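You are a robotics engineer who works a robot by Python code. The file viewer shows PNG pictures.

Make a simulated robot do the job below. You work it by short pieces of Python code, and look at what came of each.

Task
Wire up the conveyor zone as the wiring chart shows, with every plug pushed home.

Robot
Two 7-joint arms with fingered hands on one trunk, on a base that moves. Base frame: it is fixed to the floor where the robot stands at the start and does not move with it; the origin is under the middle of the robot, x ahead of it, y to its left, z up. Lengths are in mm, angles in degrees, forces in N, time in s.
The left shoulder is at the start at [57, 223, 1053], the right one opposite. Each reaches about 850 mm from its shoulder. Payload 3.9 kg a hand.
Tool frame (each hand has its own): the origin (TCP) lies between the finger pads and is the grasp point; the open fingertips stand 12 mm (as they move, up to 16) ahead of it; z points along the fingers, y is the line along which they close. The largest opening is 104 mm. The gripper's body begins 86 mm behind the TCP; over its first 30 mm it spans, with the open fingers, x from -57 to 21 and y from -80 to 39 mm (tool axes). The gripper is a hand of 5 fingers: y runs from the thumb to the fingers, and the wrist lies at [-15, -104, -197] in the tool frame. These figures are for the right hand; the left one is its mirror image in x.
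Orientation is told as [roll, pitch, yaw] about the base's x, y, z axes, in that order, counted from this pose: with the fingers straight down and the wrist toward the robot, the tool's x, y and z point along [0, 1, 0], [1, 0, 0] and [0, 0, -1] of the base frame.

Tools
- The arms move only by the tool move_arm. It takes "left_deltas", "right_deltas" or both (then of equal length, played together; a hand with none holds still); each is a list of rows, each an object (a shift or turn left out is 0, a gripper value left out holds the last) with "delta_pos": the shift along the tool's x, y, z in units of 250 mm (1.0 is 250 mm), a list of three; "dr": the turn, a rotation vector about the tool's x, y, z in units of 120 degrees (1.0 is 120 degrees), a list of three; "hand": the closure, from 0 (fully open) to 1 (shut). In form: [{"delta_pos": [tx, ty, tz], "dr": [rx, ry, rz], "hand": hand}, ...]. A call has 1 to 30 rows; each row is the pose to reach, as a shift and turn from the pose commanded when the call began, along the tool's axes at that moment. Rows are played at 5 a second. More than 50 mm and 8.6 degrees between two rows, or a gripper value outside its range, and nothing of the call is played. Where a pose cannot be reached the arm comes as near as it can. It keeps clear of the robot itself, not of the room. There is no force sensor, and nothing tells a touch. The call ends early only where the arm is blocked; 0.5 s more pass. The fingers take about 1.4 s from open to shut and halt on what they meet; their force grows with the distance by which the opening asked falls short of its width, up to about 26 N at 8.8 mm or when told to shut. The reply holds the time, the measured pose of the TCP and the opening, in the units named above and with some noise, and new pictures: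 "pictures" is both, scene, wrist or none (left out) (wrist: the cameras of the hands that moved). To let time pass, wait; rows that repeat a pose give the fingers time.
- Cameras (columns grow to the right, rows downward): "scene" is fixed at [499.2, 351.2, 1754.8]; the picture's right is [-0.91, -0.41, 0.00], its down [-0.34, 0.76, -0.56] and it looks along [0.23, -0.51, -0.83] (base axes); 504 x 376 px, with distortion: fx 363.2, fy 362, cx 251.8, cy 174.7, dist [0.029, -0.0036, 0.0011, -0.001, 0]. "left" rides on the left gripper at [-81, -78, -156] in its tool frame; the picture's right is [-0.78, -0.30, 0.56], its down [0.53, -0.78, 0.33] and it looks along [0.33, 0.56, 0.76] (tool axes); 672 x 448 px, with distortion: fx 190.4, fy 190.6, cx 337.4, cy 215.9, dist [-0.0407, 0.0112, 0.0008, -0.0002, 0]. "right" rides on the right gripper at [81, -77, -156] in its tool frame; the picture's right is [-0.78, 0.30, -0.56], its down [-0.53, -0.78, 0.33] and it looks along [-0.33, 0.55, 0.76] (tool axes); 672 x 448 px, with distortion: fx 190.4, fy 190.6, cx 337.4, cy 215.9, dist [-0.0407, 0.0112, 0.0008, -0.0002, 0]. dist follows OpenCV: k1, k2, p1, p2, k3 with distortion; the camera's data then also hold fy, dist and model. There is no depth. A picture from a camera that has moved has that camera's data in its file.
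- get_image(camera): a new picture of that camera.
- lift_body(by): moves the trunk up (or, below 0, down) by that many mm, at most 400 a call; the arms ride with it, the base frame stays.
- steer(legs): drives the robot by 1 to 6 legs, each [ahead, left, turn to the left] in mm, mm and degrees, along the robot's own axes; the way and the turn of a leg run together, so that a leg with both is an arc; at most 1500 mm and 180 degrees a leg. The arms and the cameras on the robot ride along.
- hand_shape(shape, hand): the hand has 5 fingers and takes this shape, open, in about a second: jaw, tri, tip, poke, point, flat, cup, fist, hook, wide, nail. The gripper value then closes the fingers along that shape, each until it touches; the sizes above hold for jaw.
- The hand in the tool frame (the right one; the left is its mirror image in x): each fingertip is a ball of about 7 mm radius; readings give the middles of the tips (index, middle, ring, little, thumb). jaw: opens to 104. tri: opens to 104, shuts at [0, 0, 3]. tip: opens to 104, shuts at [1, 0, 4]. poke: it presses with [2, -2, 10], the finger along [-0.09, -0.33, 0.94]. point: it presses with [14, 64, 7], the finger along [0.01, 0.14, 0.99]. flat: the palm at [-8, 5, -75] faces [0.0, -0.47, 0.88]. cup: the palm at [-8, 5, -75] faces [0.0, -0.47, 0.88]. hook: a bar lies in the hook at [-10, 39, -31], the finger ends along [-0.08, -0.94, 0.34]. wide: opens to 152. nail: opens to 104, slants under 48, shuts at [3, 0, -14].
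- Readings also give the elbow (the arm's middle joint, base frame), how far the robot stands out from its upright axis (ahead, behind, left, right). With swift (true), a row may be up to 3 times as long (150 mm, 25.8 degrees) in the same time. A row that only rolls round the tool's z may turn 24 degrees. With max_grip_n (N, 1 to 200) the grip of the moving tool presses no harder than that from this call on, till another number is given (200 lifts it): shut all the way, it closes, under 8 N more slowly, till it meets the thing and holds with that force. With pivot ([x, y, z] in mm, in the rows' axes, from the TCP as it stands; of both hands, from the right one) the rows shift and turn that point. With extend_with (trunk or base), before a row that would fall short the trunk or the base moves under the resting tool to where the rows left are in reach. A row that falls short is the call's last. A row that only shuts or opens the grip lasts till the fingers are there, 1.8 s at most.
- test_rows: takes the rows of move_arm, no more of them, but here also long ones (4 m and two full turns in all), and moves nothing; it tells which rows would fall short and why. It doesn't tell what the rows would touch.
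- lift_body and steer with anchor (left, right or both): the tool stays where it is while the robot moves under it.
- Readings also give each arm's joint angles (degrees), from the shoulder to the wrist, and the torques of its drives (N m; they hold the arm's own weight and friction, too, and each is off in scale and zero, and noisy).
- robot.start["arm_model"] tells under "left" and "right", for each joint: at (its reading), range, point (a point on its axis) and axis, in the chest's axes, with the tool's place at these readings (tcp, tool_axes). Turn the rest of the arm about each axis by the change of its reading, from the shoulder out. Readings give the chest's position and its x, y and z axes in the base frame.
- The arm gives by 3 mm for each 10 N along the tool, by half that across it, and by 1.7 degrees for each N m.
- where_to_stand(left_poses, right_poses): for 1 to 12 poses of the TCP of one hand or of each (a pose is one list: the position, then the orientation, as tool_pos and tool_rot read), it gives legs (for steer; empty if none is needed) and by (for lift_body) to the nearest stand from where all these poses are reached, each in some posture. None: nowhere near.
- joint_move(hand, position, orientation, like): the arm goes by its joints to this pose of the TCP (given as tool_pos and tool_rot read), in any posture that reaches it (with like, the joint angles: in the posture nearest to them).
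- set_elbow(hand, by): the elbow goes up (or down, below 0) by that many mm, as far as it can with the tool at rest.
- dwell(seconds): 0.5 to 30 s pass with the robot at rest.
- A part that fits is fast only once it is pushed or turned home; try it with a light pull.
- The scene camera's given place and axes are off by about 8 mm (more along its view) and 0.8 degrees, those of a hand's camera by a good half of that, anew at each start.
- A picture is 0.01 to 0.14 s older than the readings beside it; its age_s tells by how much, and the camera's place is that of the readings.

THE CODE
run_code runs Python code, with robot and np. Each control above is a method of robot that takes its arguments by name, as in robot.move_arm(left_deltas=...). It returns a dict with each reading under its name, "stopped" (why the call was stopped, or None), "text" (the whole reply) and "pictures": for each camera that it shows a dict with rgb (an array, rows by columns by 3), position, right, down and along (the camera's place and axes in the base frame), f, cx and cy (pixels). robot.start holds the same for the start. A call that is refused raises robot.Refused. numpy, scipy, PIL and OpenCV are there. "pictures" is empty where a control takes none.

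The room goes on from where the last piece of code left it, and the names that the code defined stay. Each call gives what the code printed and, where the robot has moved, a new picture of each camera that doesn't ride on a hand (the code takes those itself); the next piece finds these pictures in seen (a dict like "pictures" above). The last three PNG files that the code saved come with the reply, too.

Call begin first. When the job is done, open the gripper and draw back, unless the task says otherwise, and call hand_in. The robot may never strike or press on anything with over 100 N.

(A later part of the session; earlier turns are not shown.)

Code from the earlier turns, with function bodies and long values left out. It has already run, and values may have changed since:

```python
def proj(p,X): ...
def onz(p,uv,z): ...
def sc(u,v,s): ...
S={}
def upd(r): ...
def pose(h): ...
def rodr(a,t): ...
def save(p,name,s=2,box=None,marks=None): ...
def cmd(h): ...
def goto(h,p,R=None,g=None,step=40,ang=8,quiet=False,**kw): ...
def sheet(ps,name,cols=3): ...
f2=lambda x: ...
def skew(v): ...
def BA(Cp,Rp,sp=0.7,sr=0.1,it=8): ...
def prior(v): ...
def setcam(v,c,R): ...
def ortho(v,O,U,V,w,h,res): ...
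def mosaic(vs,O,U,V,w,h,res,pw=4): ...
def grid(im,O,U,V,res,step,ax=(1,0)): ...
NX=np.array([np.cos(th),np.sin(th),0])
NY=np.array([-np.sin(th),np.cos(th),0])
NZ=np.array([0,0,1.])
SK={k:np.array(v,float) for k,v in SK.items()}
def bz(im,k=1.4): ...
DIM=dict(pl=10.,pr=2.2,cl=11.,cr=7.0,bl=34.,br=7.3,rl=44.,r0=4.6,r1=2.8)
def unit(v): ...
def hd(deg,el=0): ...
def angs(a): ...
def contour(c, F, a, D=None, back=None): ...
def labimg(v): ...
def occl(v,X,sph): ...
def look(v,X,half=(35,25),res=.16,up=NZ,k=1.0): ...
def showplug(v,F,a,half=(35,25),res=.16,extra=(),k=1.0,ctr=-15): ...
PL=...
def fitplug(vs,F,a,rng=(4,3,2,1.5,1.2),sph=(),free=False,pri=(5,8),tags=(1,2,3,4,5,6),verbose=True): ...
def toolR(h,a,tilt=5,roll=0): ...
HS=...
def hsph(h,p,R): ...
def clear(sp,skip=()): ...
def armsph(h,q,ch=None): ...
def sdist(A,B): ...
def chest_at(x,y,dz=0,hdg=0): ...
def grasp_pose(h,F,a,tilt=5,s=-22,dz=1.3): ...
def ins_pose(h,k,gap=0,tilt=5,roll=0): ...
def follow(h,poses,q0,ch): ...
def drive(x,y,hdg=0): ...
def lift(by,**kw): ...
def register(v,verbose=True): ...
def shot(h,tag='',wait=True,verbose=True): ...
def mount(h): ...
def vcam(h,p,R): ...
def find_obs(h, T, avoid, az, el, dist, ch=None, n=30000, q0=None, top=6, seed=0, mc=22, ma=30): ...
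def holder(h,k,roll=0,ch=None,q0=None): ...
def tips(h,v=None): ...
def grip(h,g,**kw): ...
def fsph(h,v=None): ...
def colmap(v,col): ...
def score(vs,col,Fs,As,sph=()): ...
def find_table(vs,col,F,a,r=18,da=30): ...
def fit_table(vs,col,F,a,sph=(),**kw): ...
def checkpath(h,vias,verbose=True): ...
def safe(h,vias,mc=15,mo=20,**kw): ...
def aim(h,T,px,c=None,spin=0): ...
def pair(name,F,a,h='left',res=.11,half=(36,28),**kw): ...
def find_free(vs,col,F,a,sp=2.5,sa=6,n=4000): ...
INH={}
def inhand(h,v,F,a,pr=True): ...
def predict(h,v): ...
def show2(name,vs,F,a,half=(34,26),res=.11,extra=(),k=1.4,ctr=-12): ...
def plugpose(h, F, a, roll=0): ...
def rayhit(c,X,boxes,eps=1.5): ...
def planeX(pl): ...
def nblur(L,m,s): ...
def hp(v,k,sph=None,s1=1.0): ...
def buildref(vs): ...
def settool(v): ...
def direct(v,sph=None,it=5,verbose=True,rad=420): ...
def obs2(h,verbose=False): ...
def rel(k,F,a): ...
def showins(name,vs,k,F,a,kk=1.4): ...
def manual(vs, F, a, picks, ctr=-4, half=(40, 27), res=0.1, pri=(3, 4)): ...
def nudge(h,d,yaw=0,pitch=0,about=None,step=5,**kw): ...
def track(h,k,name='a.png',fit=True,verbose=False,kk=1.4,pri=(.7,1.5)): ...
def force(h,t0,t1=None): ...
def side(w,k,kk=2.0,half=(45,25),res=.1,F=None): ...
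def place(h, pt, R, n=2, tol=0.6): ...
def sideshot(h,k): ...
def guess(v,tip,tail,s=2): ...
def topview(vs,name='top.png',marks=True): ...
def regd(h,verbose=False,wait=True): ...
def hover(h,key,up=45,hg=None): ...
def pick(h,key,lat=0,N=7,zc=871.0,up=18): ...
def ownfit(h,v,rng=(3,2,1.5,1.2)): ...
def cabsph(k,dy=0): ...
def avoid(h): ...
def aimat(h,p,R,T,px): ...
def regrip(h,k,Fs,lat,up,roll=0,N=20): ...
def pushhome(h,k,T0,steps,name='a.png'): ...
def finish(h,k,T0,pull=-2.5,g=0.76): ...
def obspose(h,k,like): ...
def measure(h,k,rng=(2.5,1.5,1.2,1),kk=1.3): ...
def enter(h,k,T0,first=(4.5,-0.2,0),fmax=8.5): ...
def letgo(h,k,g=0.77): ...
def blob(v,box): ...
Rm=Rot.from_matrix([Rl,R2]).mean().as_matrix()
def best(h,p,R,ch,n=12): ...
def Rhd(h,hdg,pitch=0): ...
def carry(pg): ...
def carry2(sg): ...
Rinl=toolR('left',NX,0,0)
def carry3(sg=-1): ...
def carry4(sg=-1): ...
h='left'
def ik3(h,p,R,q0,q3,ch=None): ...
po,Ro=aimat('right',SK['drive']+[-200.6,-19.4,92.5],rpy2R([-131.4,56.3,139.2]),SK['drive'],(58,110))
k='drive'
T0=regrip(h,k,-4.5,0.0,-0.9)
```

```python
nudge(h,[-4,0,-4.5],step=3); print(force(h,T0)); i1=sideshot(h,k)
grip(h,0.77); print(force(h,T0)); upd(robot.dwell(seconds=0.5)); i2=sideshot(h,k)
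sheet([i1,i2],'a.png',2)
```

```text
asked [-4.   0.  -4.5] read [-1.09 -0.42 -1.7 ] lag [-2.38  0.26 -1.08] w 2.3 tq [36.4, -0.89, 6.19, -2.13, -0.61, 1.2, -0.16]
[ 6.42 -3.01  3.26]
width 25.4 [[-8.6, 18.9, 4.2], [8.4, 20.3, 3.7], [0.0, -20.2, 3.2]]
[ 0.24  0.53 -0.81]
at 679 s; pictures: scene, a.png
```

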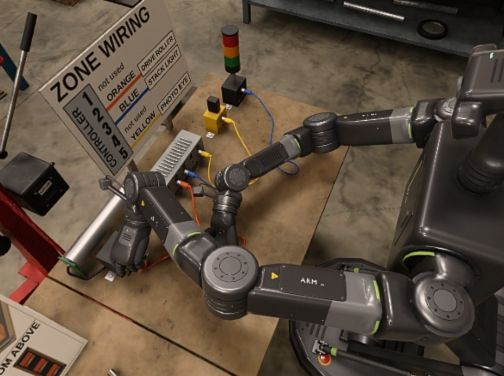

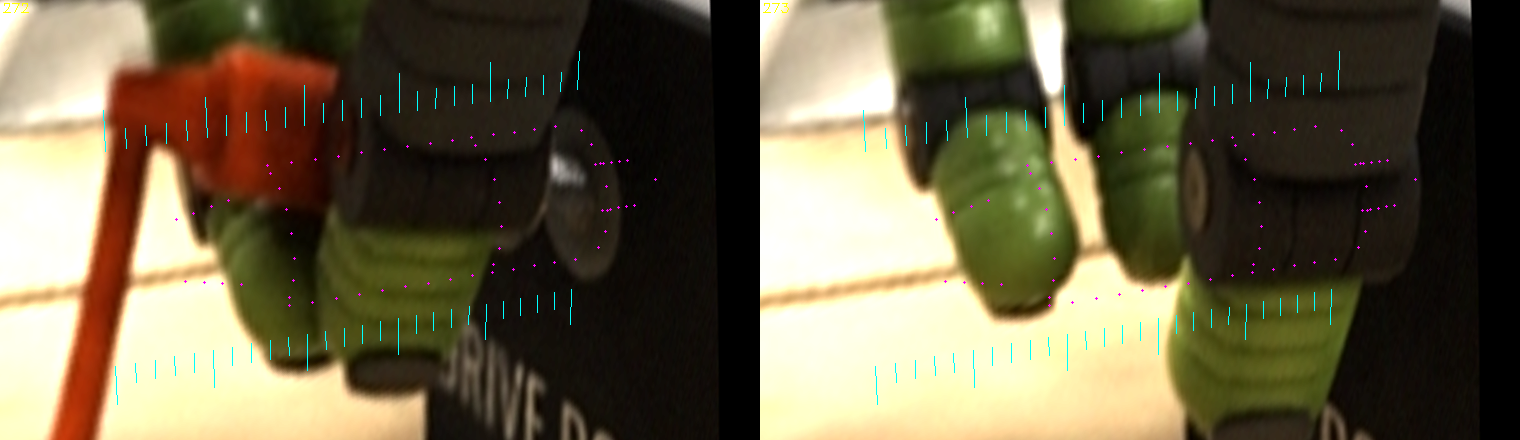

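```python
nudge(h,[-25,0,30],step=15); nudge(h,[-25,0,20],step=25)
v,w=obs2(h,True); save(v,'a.png',2); save(w,'b.png',2);
```

```text
asked [-25.   0.  30.] read [-25.13   1.    30.8 ] lag [-0.47 -0.4  -0.18] w 25.6 tq [31.33, -0.29, 5.53, -2.96, -0.13, -0.55, -0.32]
asked [-25.   0.  20.] read [-23.81   0.32  19.3 ] lag [ 0.72 -0.08 -0.88] w 25.6 tq [29.33, -0.29, 6.22, -2.78, -0.09, -0.55, -0.32]
direct 274 left [('table', 13678, 0.66)] corr [-0.44  1.28  0.85 -0.33  0.01  0.13] last [-0.01  0.03  0.04] sd [0.19 0.28 0.1 ] tcp diff [-0.15  0.13  1.77]
direct 275 right [('table', 19359, 0.79), ('drive', 4053, 0.94)] corr [ 0.91 -0.24 -0.25  0.03 -0.04 -0.2 ] last [ 0. -0. -0.] sd [0.12 0.07 0.1 ] tcp diff [ 1.9  -0.44 -0.62]
at 681 s; pictures: scene, a.png, b.png
```

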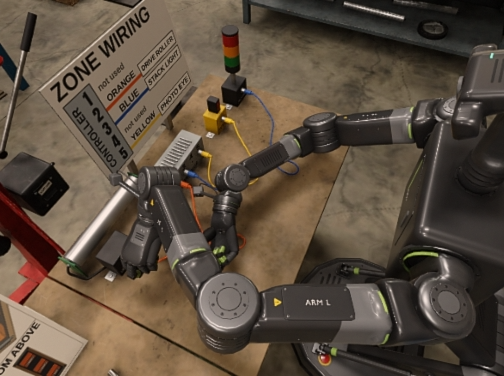

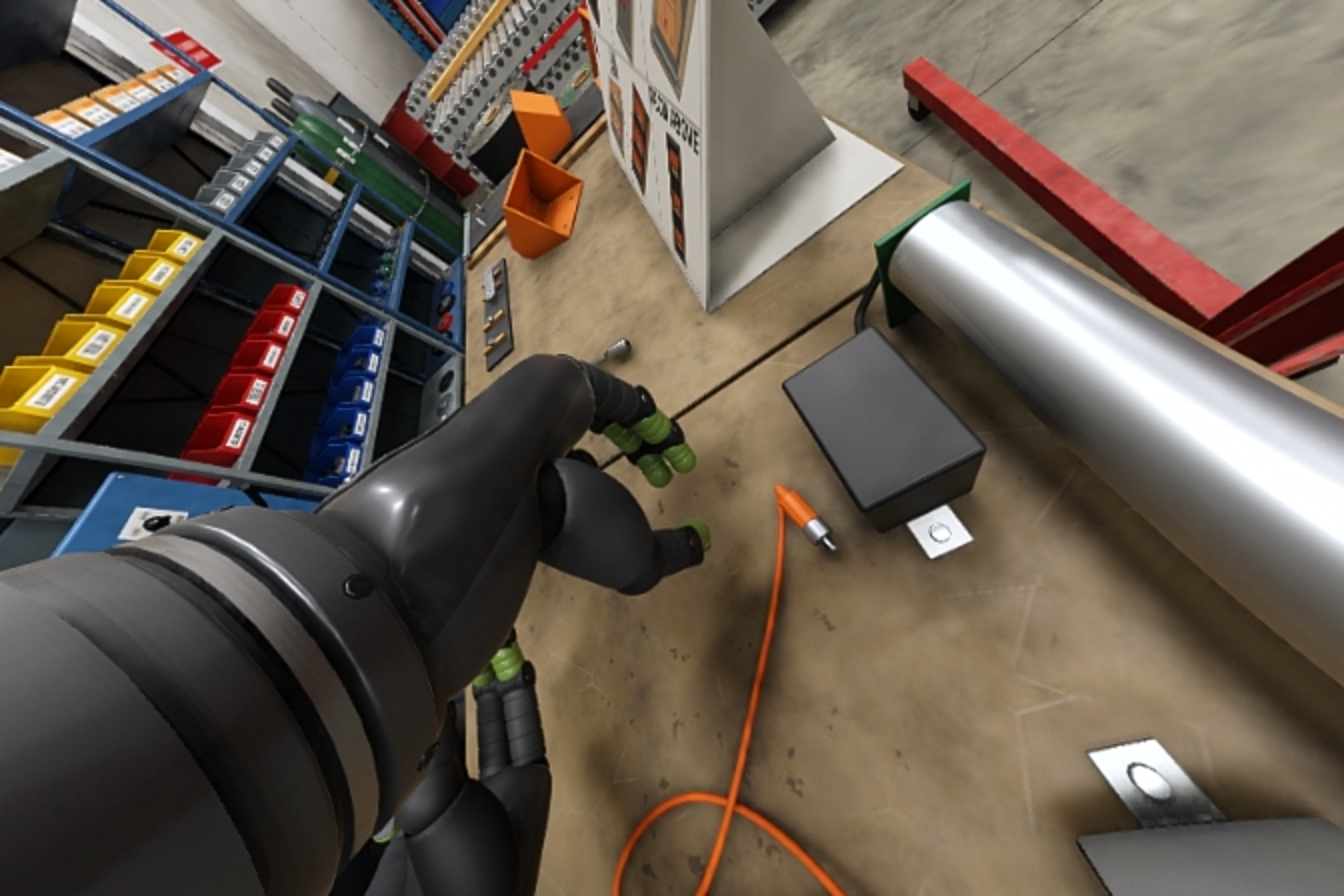

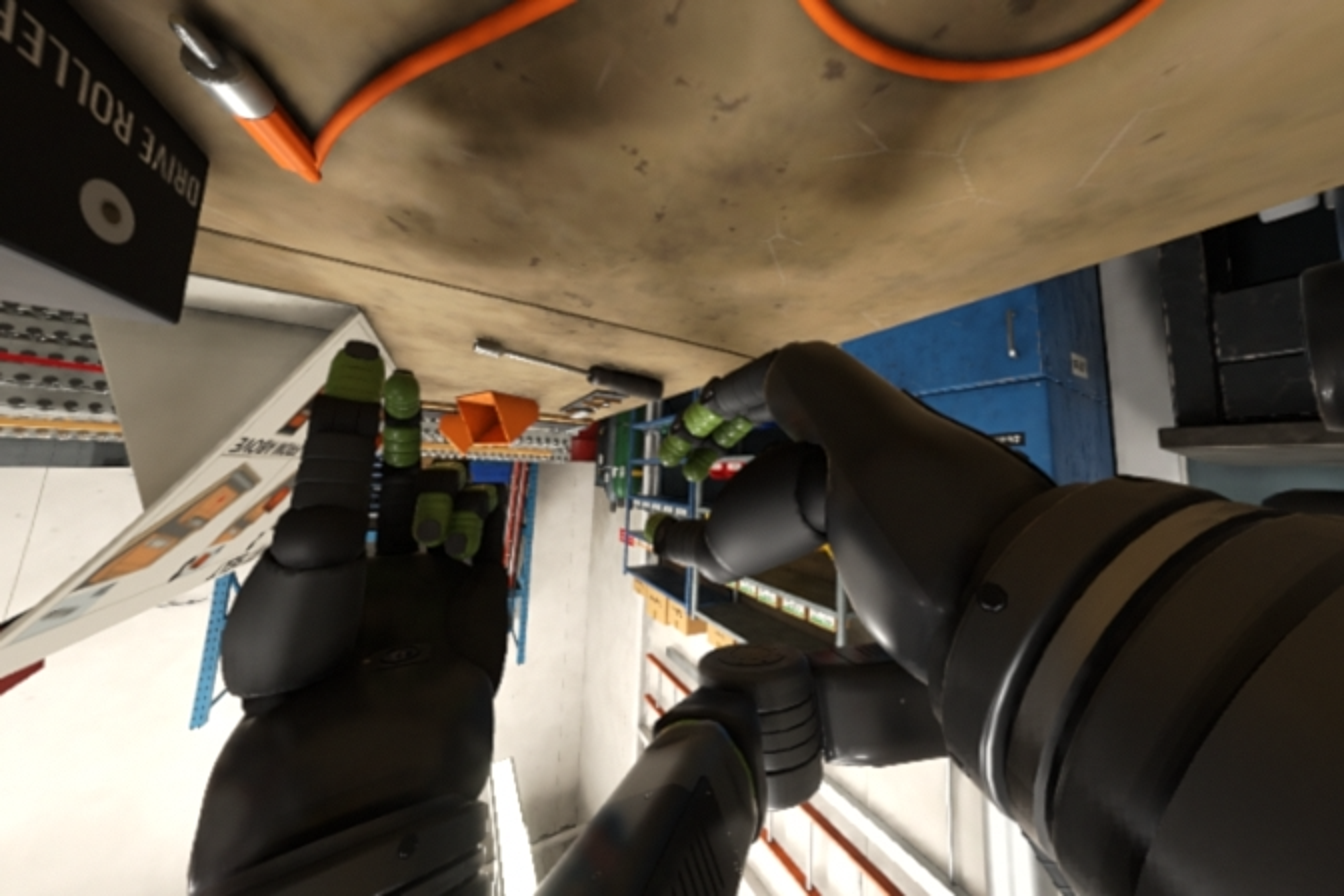

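```python
F,a=guess(v,(836,550),(779,486)); F,a=fit_table([v,w],'or',F,a,r=4,da=8); PL['or_b']=(F,a)
sheet([showplug(x,F,a,(50,36),.125,k=1.3) for x in (v,w)],'a.png',2)
print('cord',[onz(v,sc(*p_,2),862.5).round().tolist() for p_ in ((781,520),(779,580),(765,660),(745,750),(730,808),(705,890))])
print(HS.round())
```

```text
coarse [914.53 132.25 867.  ] -75.39728016244179 22.6
fine [914.22 131.5  867.17] [-77.21  -1.37]
cord [[895.0, 155.0, 862.0], [876.0, 123.0, 862.0], [847.0, 85.0, 862.0], [814.0, 47.0, 862.0], [792.0, 25.0, 862.0], [762.0, -5.0, 862.0]]
[[   8.   16.    3.    8.]
 [  -8.   16.    3.    8.]
 [   0.  -16.    3.    8.]
 [   8.   30.  -15.   11.]
 [  -8.   30.  -15.   11.]
 [  10.   36.  -40.   12.]
 [ -10.   36.  -40.   12.]
 [   8.   22.  -70.   16.]
 [ -15.   15.  -65.   26.]
 [ -38.   10.  -60.   22.]
 [   3.  -32.  -18.   12.]
 [   3.  -44.  -45.   18.]
 [   0.  -42.  -75.   22.]
 [ -17.  -10.  -95.   40.]
 [ -15.  -45. -120.   40.]
 [ -15.  -70. -152.   42.]
 [ -15. -104. -197.   58.]
 [  88.  -88. -171.   30.]
 [  81.  -77. -156.   18.]
 [  42.  -88. -172.   20.]]
at 681 s; pictures: a.png
```

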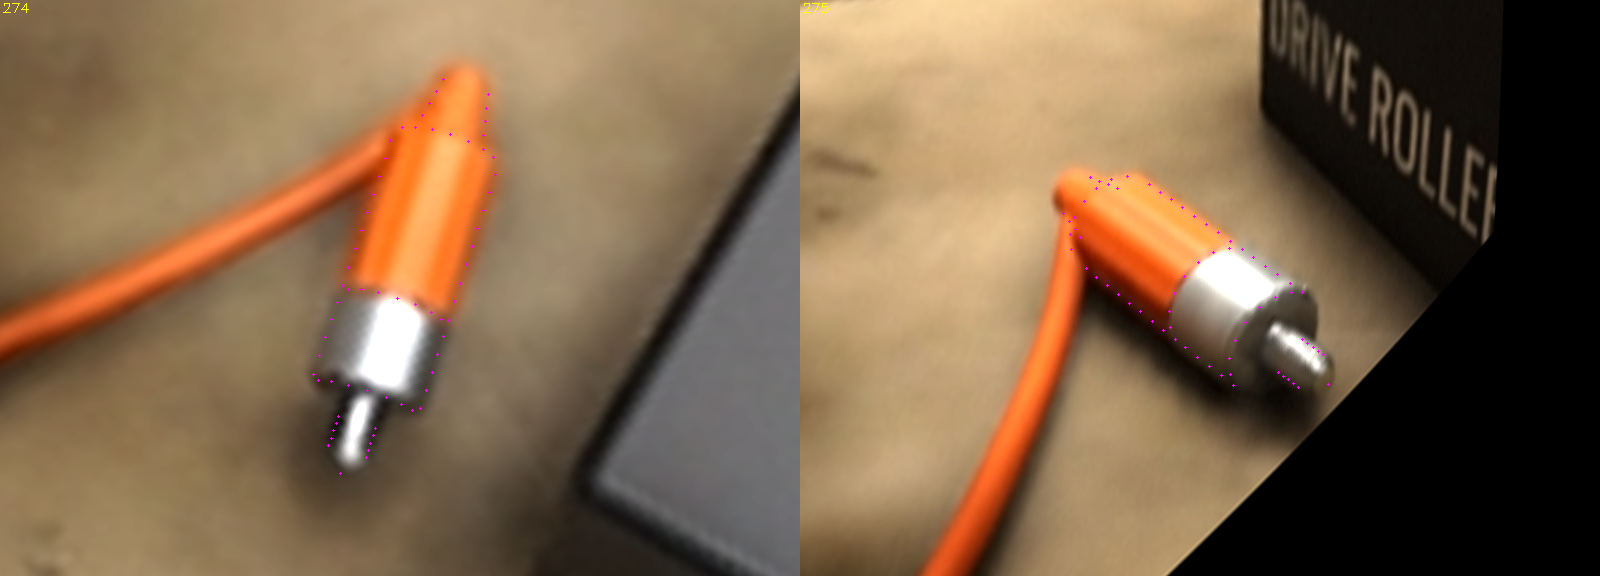

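```python
p,R=cmd('right'); safe('right',[(p+[-20,-130,50],R),([725,-205,1130],Rm)],mo=15)
Rp=toolR('left',hd(-45),0,0)
safe('left',[([840,130,985],Rp)])
r=upd(robot.hand_shape(shape='point',hand='left')); print(S['left_fingertips'],S['left_tool_pos'])
v=regd(h,True); save(v,'a.png',2);
```

```text
path n 14 env (71.8, 'ctrl') other 63 margin 18 ikerr 0.0 q [106.  39. -76.  92. 114. -94. 109.] | every row is in reach
right [724.0, -202.9, 1132.3] [19.5, 52.9, -35.8] q [  98.   36.  -63.   92.  108. -102.  113.] [585.0, -533.5, 1180.5]
path n 6 env (59.4, 'drive') other 197 margin 13 ikerr 0.0 q [ 112.   41. -109.   97.   66.  -88.  101.] | every row is in reach
left [839.9, 130.0, 984.8] [-0.2, 0.1, 45.1] q [ 107.   42. -104.   98.   63.  -90.  100.] [556.3, 294.8, 1208.4]
[[-14.0, 63.7, -0.6], [8.8, -7.5, -54.6], [24.6, -11.5, -56.9], [38.0, -10.9, -60.6], [-17.9, 33.0, -28.2]] [839.8, 130.1, 984.7]
direct 276 left [('table', 22334, 0.77), ('ctrl', 5450, 0.75), ('drive', 2035, 0.87)] corr [-0.65 -0.93  0.27  0.   -0.04 -0.12] last [-0.04 -0.02  0.01] sd [0.13 0.16 0.05] tcp diff [-0.35 -0.78  1.31]
at 690 s; pictures: scene, a.png
```

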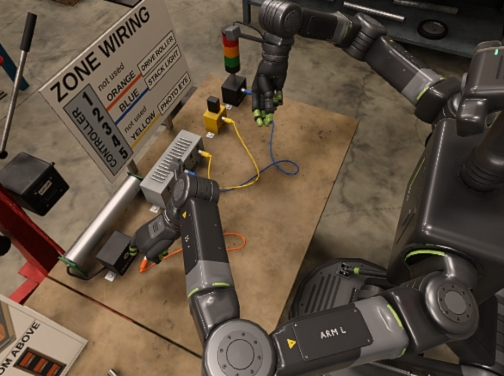

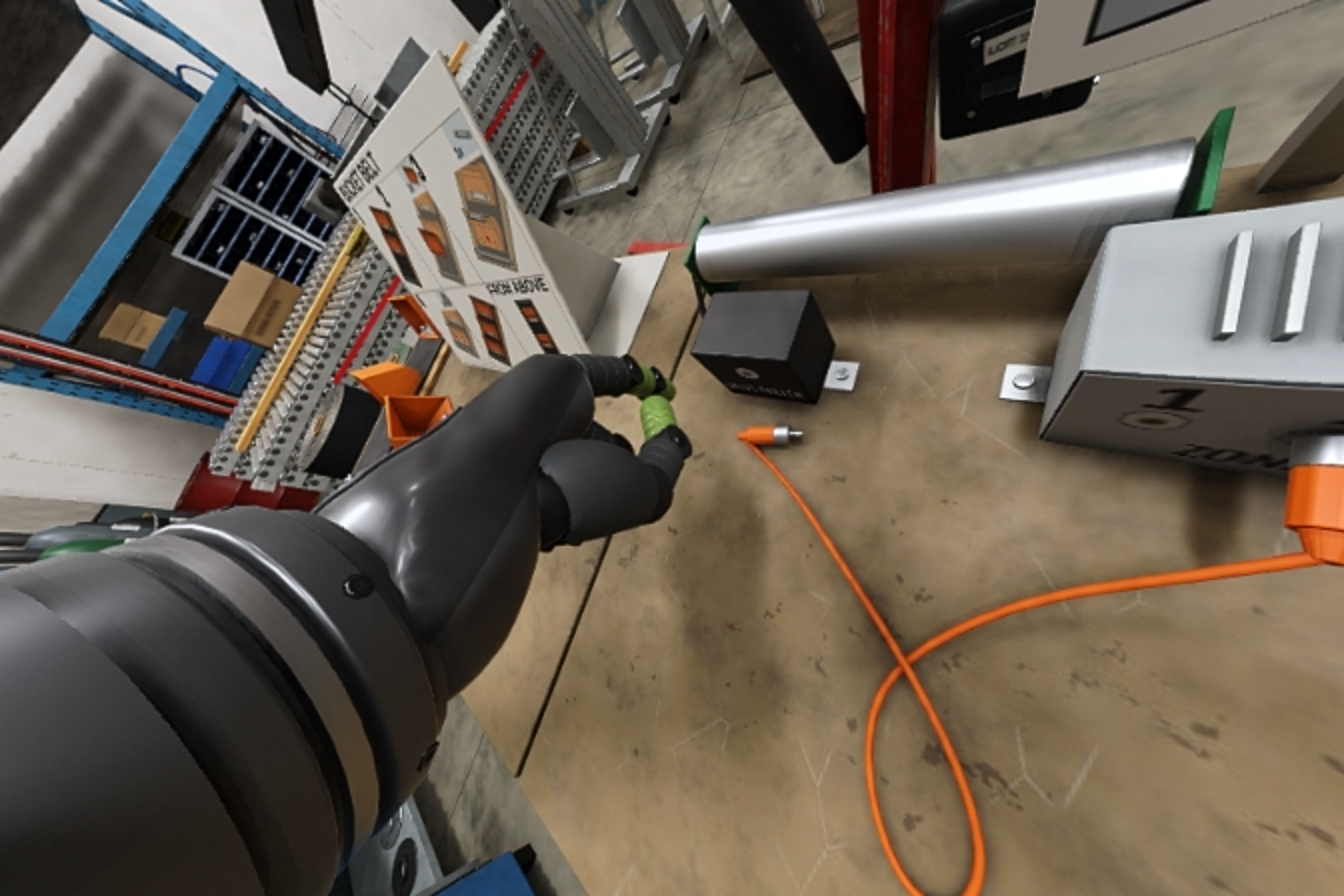

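```python
FT=np.array([-14,63.7,-0.6]); Rq=rodr(NY,-np.radians(10))@Rp; print(Rq[:,2])
def fing(pt,step=15): goto('left',np.array(pt,float)-Rq@FT,Rq,step=step,quiet=True)
def flook():
    v=regd('left'); ft=v['vp']+v['vR']@FT; F,a=PL['or_b']; print('finger',ft,'read',pose('left')[0]+pose('left')[1]@FT)
    return v,ft
fing([905,164,955],25); fing([924,164,895],15)
v,ft=flook(); F,a=PL['or_b']
uv=proj(v,np.vstack([contour(v['position'],F,a,DIM)[0],[ft,[ft[0],ft[1],869]]])); c=uv.mean(0)
save(v,'a.png',7,box=(c[0]-80,c[1]-70,c[0]+80,c[1]+50),marks=uv);
```

```text
[ 0.17 -0.   -0.98]
finger [923.62 163.32 895.48] read [924.   163.03 894.55]
at 693 s; pictures: scene, a.png
```

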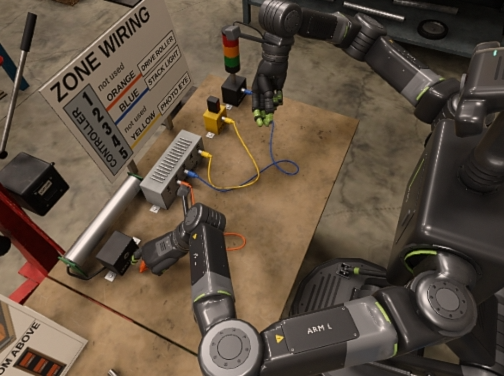

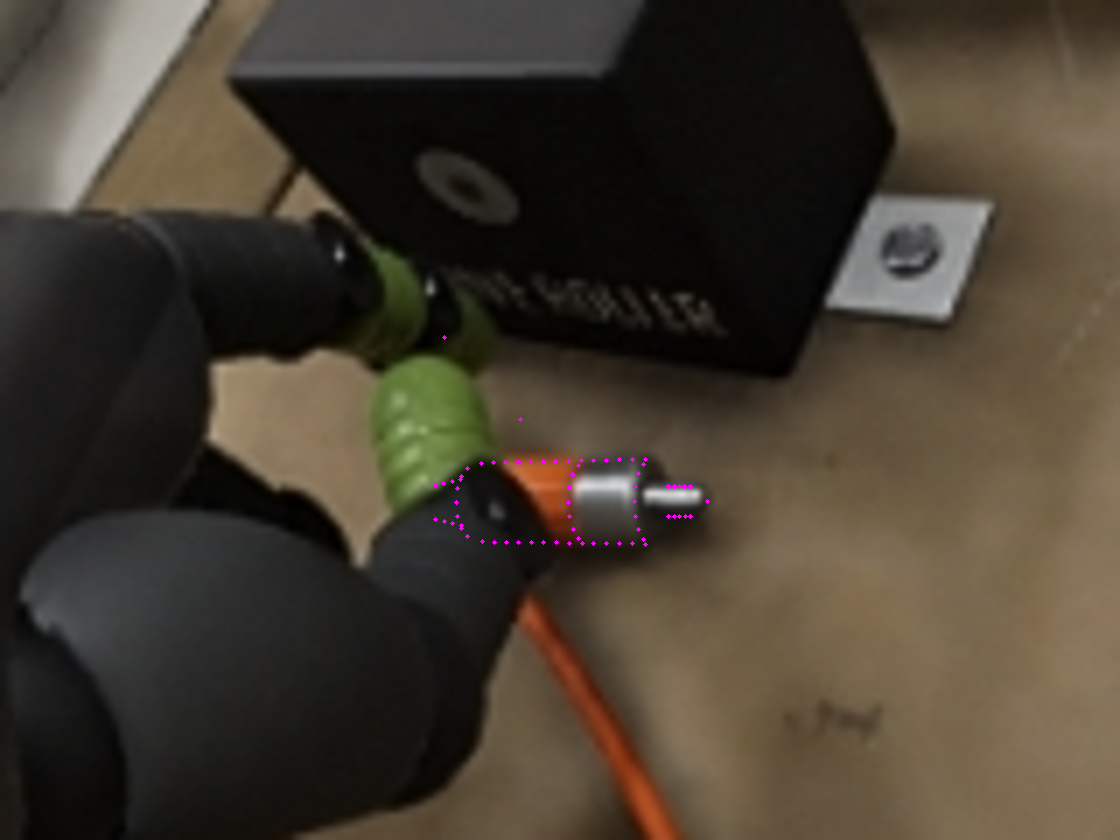

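```python
T0=np.array(S[h+'_joint torques'])
fing([926,164.5,880],8); fing([926,164.5,869],5); print(force(h,T0), pose('left')[0]+pose('left')[1]@FT)
fing([910,163.5,869],4); fing([897,160.5,869],4); print(force(h,T0), pose('left')[0]+pose('left')[1]@FT)
fing([900,166,872],4); fing([897,185,915],15)
v,ft=flook()
c=proj(v,np.array([[900,140,867.]]))[0]; box=(c[0]-90,c[1]-60,c[0]+70,c[1]+70); print(box)
save(v,'a.png',7,box=box,marks=proj(v,contour(v['position'],F,a,DIM)[0]));
```

```text
[ 0.17  0.06 -0.18] [925.7  163.93 867.83]
[ 0.57  0.01 -2.37] [895.35 161.03 869.56]
finger [895.54 184.59 915.5 ] read [895.49 186.03 915.48]
(np.float64(289.8654631800208), np.float64(158.00122135677125), np.float64(449.8654631800208), np.float64(288.0012213567712))
at 700 s; pictures: scene, a.png
```

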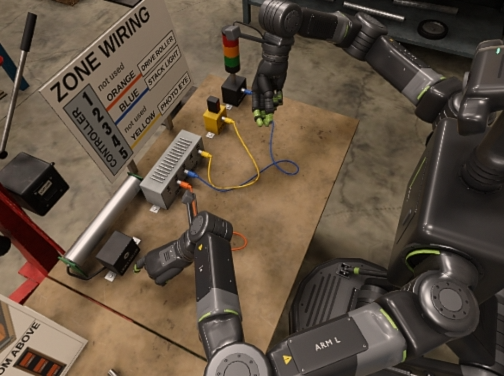

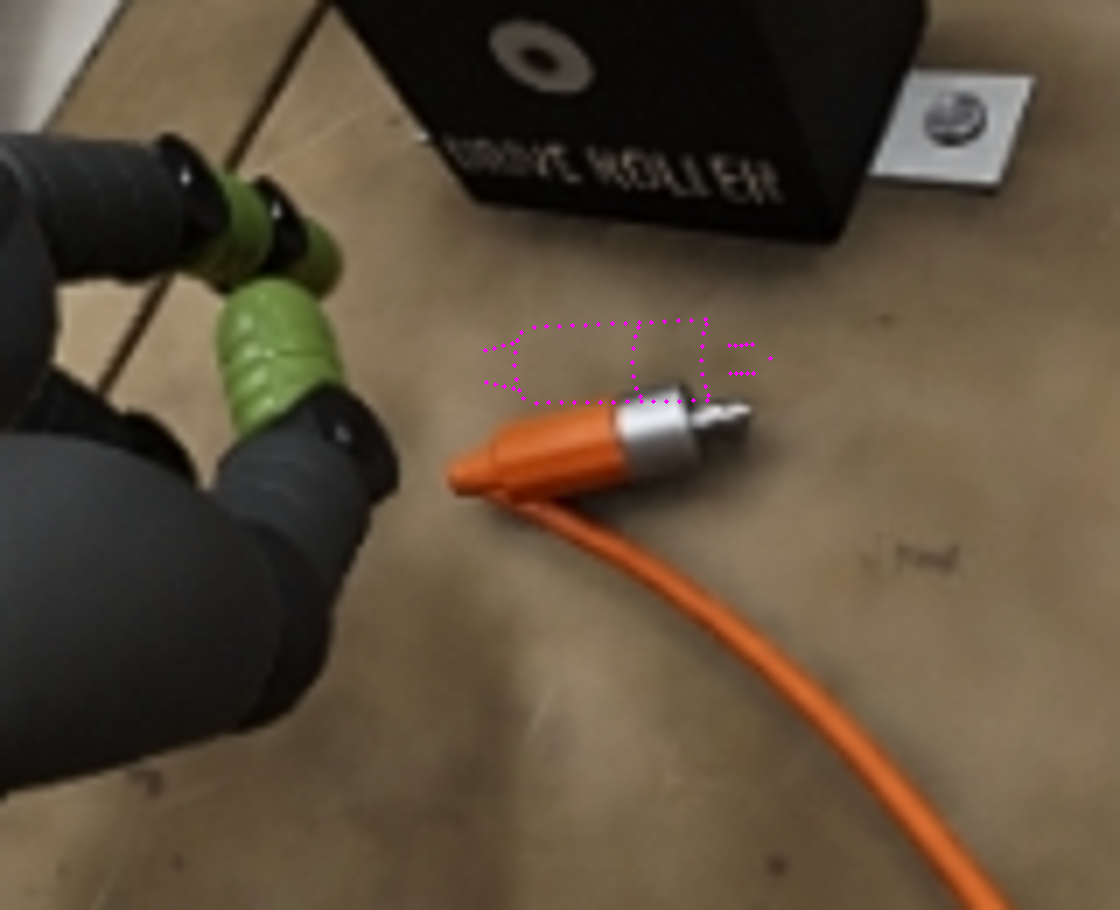

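```python
def cpx(box,s,px,py): return (int(box[0])+(px+.5)/s-.5,int(box[1])+(py+.5)/s-.5)
def refit(v,box,tip,tail,s=7):
    A=onz(v,cpx(box,s,*tip),867);B=onz(v,cpx(box,s,*tail),867);a=unit(A-B); PL['or_b']=fit_table([v],'or',A-a*9,a,r=3,da=6); return PL['or_b']
F,a=refit(v,box,(752,412),(448,480))
n_=np.cross(NZ,a); c0=F-a*33; c0[2]=869; print(c0,n_)
fing(c0+n_*22+[0,0,18],15); fing(c0+n_*22,6)
fing(c0+n_*0,4); fing(c0-n_*16+a*3,4)
fing(c0-n_*10+[0,0,4],4); fing(c0+[-15,25,48],15)
v,ft=flook()
c=proj(v,np.array([[875,135,867.]]))[0]; box=(c[0]-80,c[1]-60,c[0]+80,c[1]+70)
save(v,'a.png',7,box=box,marks=proj(v,contour(v['position'],F,a,DIM)[0]));
```

```text
coarse [904.37 131.7  867.  ] -59.77730715755823 22.7
fine [902.71 130.15 867.  ] [-62.95   0.  ]
[887.7  159.54 869.  ] [ 0.89  0.45 -0.  ]
finger [871.98 184.17 918.53] read [872.68 185.22 917.26]
at 707 s; pictures: scene, a.png
```

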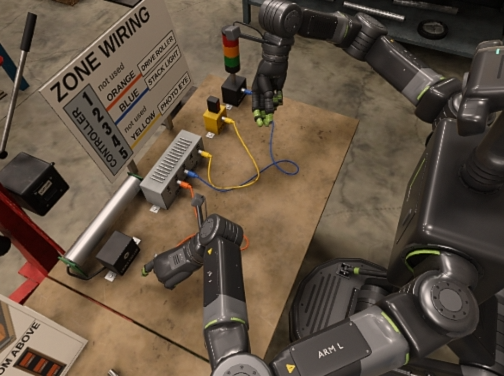

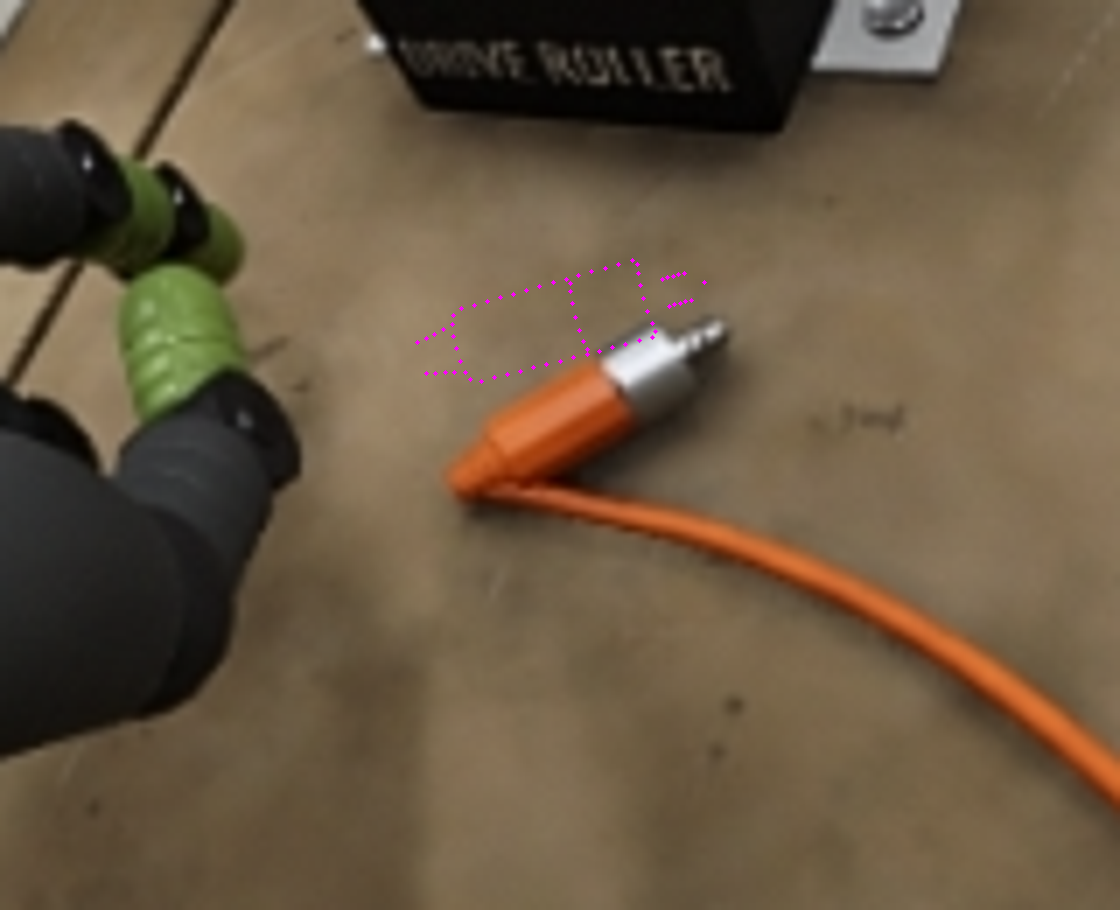

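```python
F,a=refit(v,box,(728,330),(452,484))
cordp=np.array([onz(v,cpx(box,7,*p_),z_) for p_,z_ in (((540,495),865),((660,517),863),((780,555),862.5),((920,635),862.5),((1100,780),862.5))]); print(cordp.round(1), 'tail',F-a*44,'tip',F+a*9.5)
```

```text
coarse [892.69 121.72 867.  ] -40.08750314026136 21.7
fine [892.63 121.81 867.  ] [-41.97   0.  ]
[[862.9 136.2 865. ]
 [864.8 115.9 863. ]
 [863.6  96.2 862.5]
 [856.9  74.2 862.5]
 [844.2  48.9 862.5]] tail [859.92 151.24 867.  ] tip [899.7  115.46 867.  ]
at 707 s; pictures: none, as the robot has not moved
```

```python
fing([879,104,900],20); fing([879,104,876],10); T0=np.array(S[h+'_joint torques'])
fing([879,104,868],4); print(force(h,T0), pose('left')[0]+pose('left')[1]@FT)
fing([832,108,868],5); print(force(h,T0), pose('left')[0]+pose('left')[1]@FT)
fing([838,108,872],4); fing([838,112,895],12); fing([850,175,920],25)
v,ft=flook()
c=proj(v,np.array([[860,120,867.]]))[0]; box=(c[0]-80,c[1]-60,c[0]+80,c[1]+70)
save(v,'a.png',7,box=box,marks=proj(v,contour(v['position'],F,a,DIM)[0]));
```

```text
[ 0.36  0.02 -0.34] [877.57 104.51 868.67]
[-1.07 -0.11 -0.85] [829.97 107.31 869.47]
finger [849.86 173.99 921.38] read [849.37 174.11 920.27]
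at 717 s; pictures: scene, a.png
```

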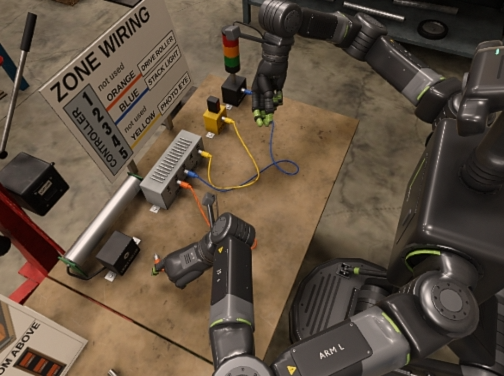

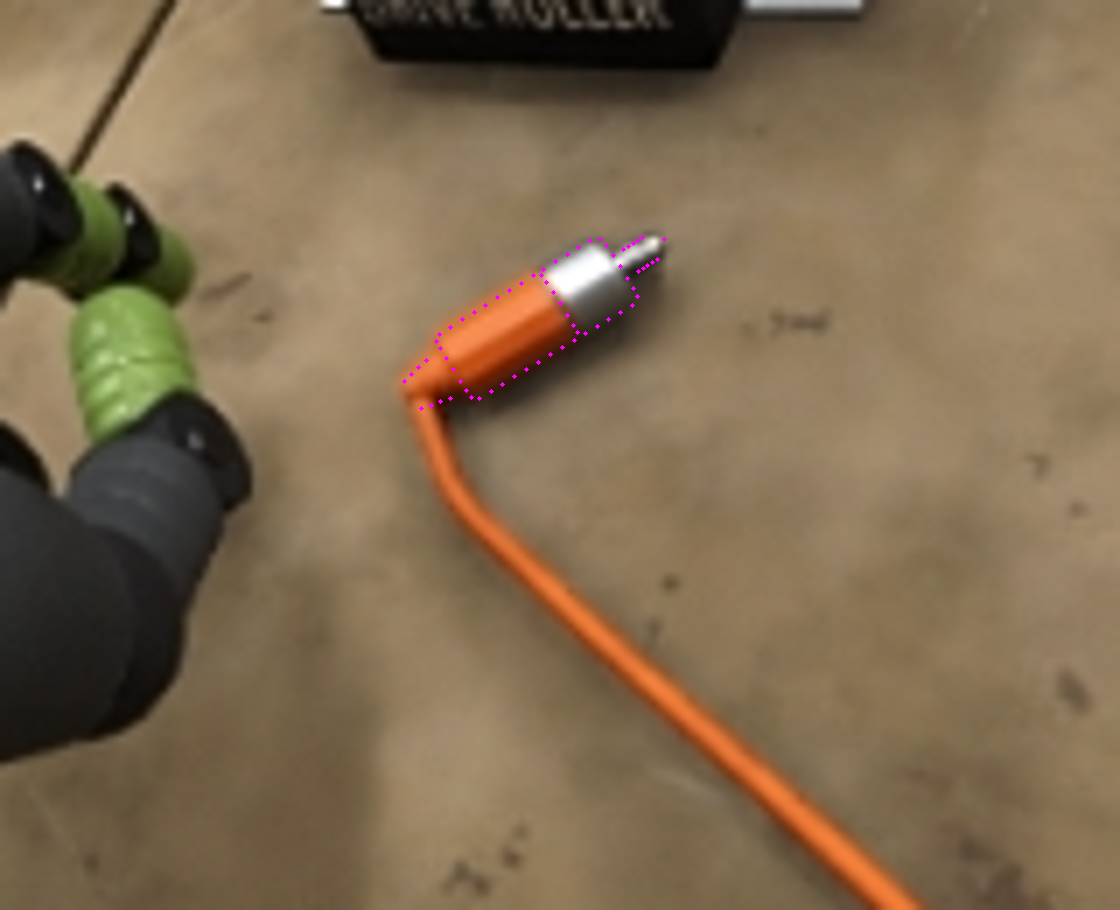

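```python
p,R=cmd(h); safe(h,[([830,130,990],Rp)],mc=0)
r=upd(robot.hand_shape(shape='tri',hand='left')); grip(h,0.76)
v=hover(h,'or_b')
```

```text
path n 3 env (64.4, 'table') other 182 margin 24 ikerr 0.0 q [ 108.   43. -104.   99.   64.  -91.  101.] | every row is in reach
left [830.0, 129.9, 991.1] [0.0, 0.3, 45.2] q [ 106.   43. -102.  100.   63.  -92.  101.] [552.5, 300.0, 1212.7]
width 23.2 [[-8.0, 20.7, 4.2], [8.8, 19.7, 4.0], [0.0, -20.6, 2.6]]
path n 4 env (26.3, 'drive') other 208 margin 24 ikerr 0.0 q [  98.   37. -106.   85.   58.  -83.  102.] | every row is in reach
left [878.3, 136.2, 916.5] [0.1, 0.2, 47.9] q [  96.   37. -104.   85.   57.  -84.  101.] [576.0, 273.9, 1175.4]
direct 281 left [('table', 17996, 0.81), ('ctrl', 2482, 0.72), ('drive', 2640, 0.76)] corr [-0.96 -0.8   0.96 -0.11 -0.08 -0.08] last [-0.01 -0.    0.03] sd [0.11 0.14 0.06] tcp diff [-0.85 -1.36  2.5 ]
coarse [894.97 124.32 867.  ] -36.970373680912424 22.5
fine [892.7  121.97 867.  ] [-43.54   0.  ]
at 722 s; pictures: scene, a.png
```

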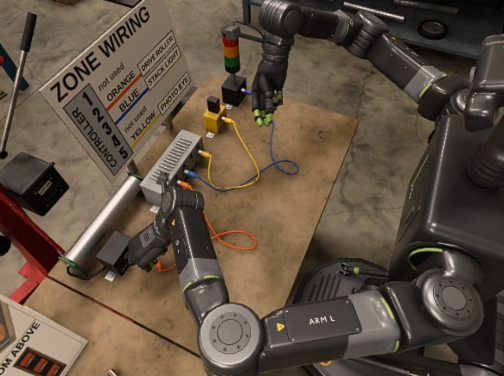

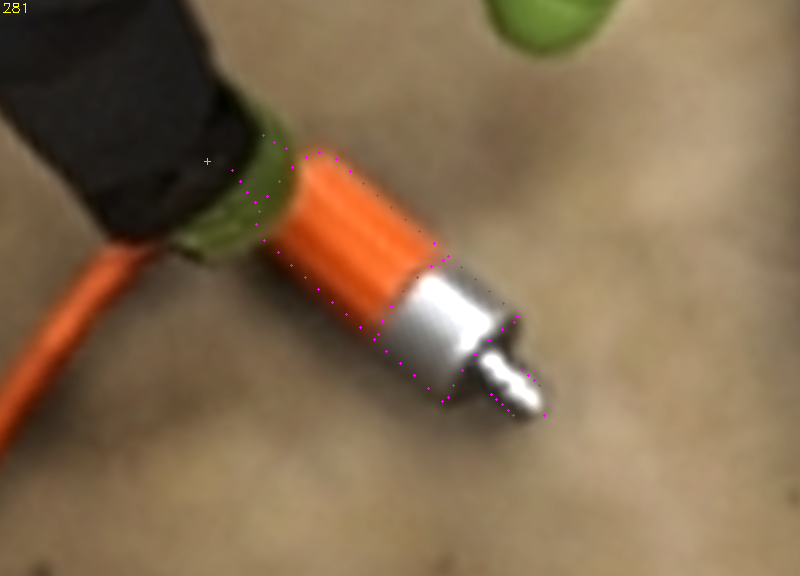

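```python
v=pick(h,'or_b',zc=871.2,N=8)
```

```text
place err [-0.85 -0.47  0.23] rot [-0.09 -0.04 -0.2 ]
down force [ 0.6  -0.65 -5.53]
at [0.94 0.64 1.51] 873.8094300451975
width 3.8 [[-9.2, 10.0, 4.3], [9.0, 11.3, 4.9], [0.0, -16.2, 3.9]]
w 6.4 [[-8.1, 10.6, 3.9], [9.3, 10.0, 3.4], [0.0, -13.8, 4.4]]
F [891.8  121.19 883.02] ang [-42.77   1.46] n [16] res 0.16 
in hand F [-19.84  -1.67   5.38] a [-1.    0.02 -0.02] mid [ 0.15 -2.    5.86] | world [891.8  121.19 883.02] [-42.77   1.46]
at 728 s; pictures: scene, a.png
```

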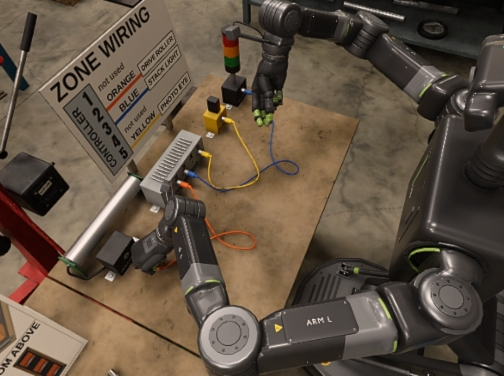

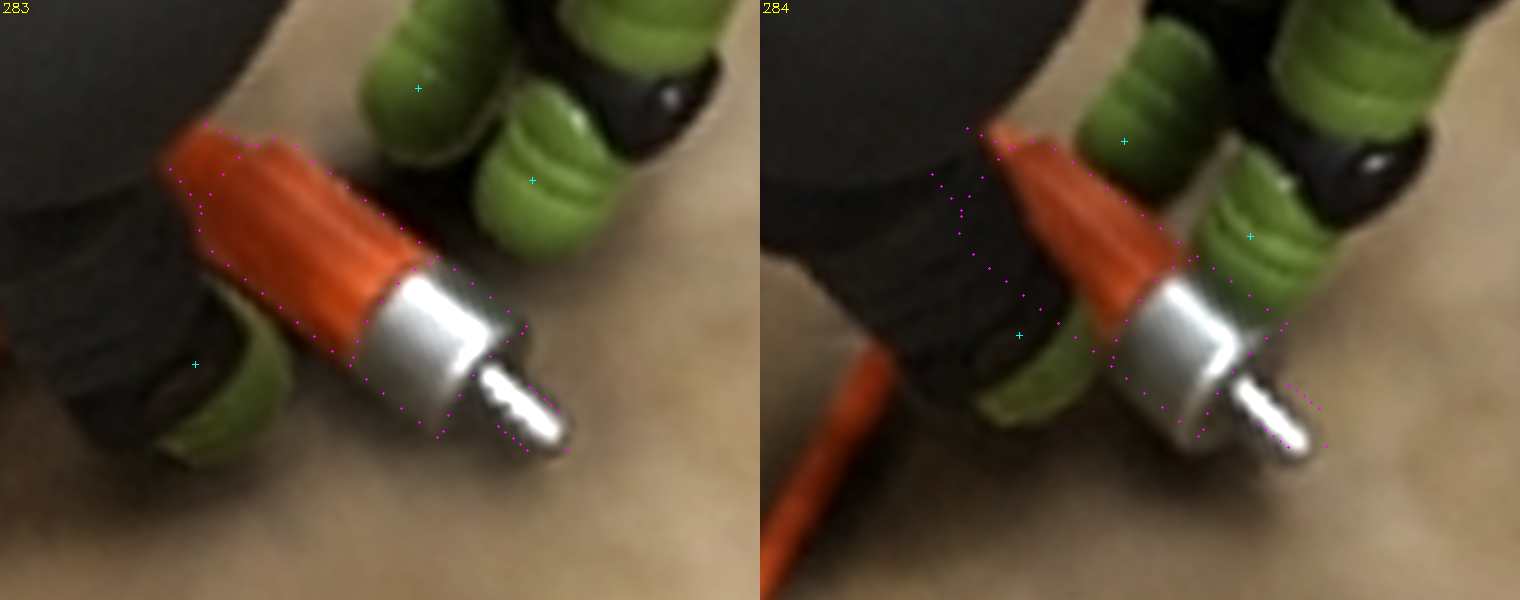

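```python
safe(h,[(SK[k]-NX*56+[0,1,5.5],rodr(NZ,np.radians(3))@Rinl)])
safe('right',[(po+[-20,-130,50],Ro),(po,Ro)],mo=15)
INH[h]=(np.array([-20.,-2.8,6.5]),unit([-1.,-.08,-.02]))
v,w,F,a=measure(h,k,rng=(3,2,1.5,1.2,1)); print(S['left_width'])
```

```text
path n 6 env (20.0, 'drive') other 210 margin 14 ikerr 0.0 q [  94.   23. -104.   58.   68. -101.  125.] | every row is in reach
left [885.7, 160.6, 916.9] [0.2, 0.2, 92.1] q [  92.   24. -100.   59.   65. -103.  125.] [609.0, 206.1, 1160.5]
path n 14 env (62.8, 'ctrl') other 47 margin 20 ikerr 0.0 q [ 68.   1. -77.  68. 125. -42. 142.] | every row is in reach
right [741.5, 145.2, 995.0] [-119.8, 57.3, 148.3] q [ 64.  -1. -68.  68. 113. -47. 147.] [596.7, -329.7, 1009.2]
direct 285 left [('table', 12752, 0.66)] corr [-0.17  0.24  0.53 -0.11  0.07  0.08] last [-0.   -0.01  0.01] sd [0.13 0.23 0.11] tcp diff [ 0.23 -0.21  2.15]
direct 286 right [('table', 17963, 0.71), ('drive', 3996, 0.94)] corr [ 0.75  0.06  0.4   0.02 -0.02 -0.22] last [ 0. -0. -0.] sd [0.12 0.07 0.1 ] tcp diff [ 2.88 -0.32  0.05]
F [905.12 159.33 910.56] ang [-4.34  1.58] n [24, 19] res 0.11 
in hand F [-19.32  -2.78   6.93] a [-0.99 -0.11 -0.03] mid [ 0.54 -0.58  7.55] | world [905.12 159.33 910.56] [-4.34  1.58]
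tip rel (along,left,up) [-27.69  -1.54   0.62] face [-37.17  -1.01   0.36] yaw,pitch [-3.19  1.58]
6.4
at 734 s; pictures: scene, a.png
```

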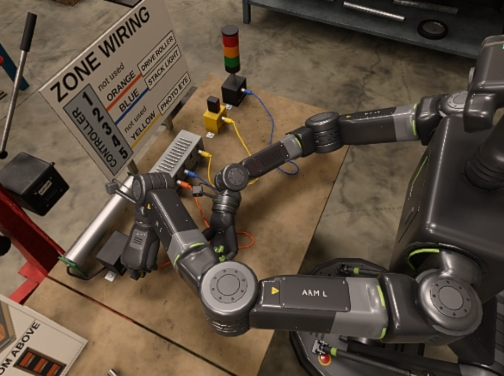

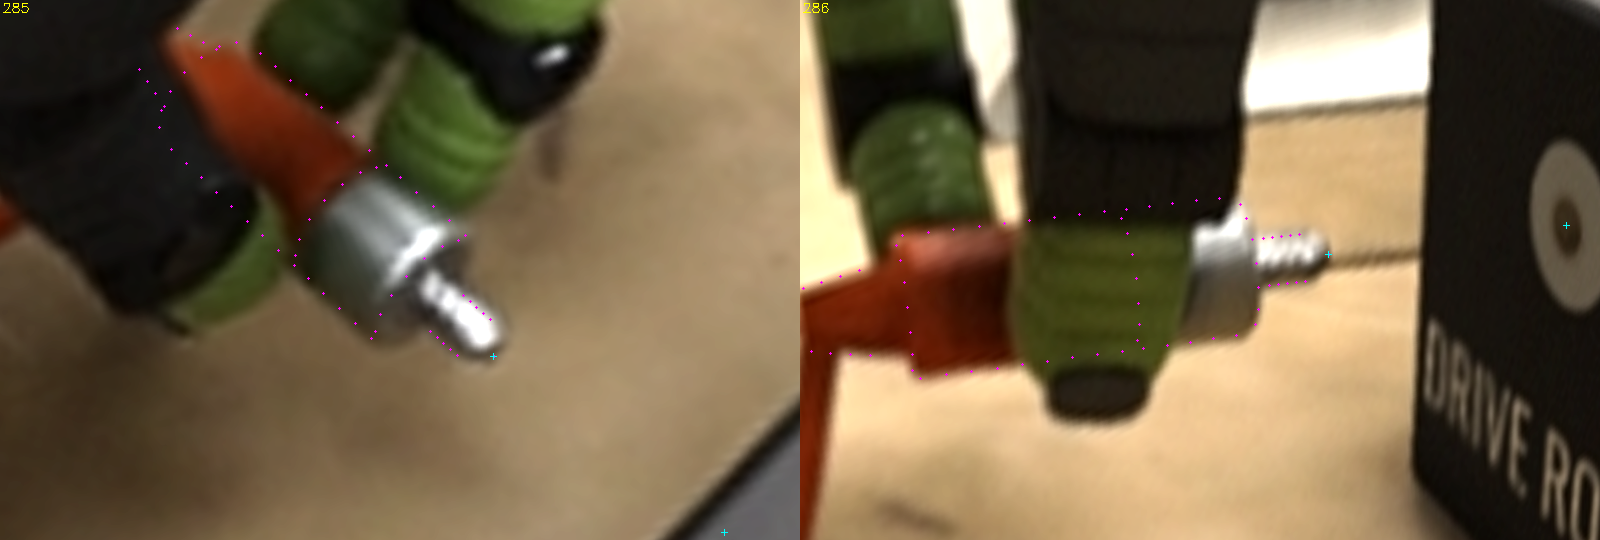

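```python
nudge(h,[21.5,1.8,-0.6],yaw=1.8,pitch=-1,about=F+a*9.5,step=8)
v,w,F,a=measure(h,k,rng=(2,1.5,1.2,1))
```

```text
asked [21.52  0.91 -0.11] read [22.29  0.95  1.6 ] lag [-0.05 -0.    1.41] w 6.4 tq [33.01, 0.29, 4.33, -1.81, -0.29, -0.33, -0.27]
direct 287 left [('table', 10196, 0.63)] corr [ 0.82 -0.6   0.22 -0.19  0.03  0.1 ] last [0.03 0.   0.04] sd [0.14 0.27 0.16] tcp diff [ 1.22 -0.84  1.13]
direct 288 right [('table', 17983, 0.77), ('drive', 2561, 0.92)] corr [-0.1  -0.48 -0.37  0.   -0.   -0.23] last [ 0. -0. -0.] sd [0.11 0.07 0.1 ] tcp diff [ 0.55 -0.97 -0.27]
F [929.13 159.19 911.42] ang [-2.37  1.36] n [23, 15] res 0.09 
in hand F [-19.69  -3.01   6.35] a [-0.99 -0.1  -0.04] mid [ 0.19 -1.    7.19] | world [929.13 159.19 911.42] [-2.37  1.36]
tip rel (along,left,up) [-3.66 -0.88  1.45] face [-13.16  -0.67   1.22] yaw,pitch [-1.22  1.36]
at 737 s; pictures: scene, a.png
```

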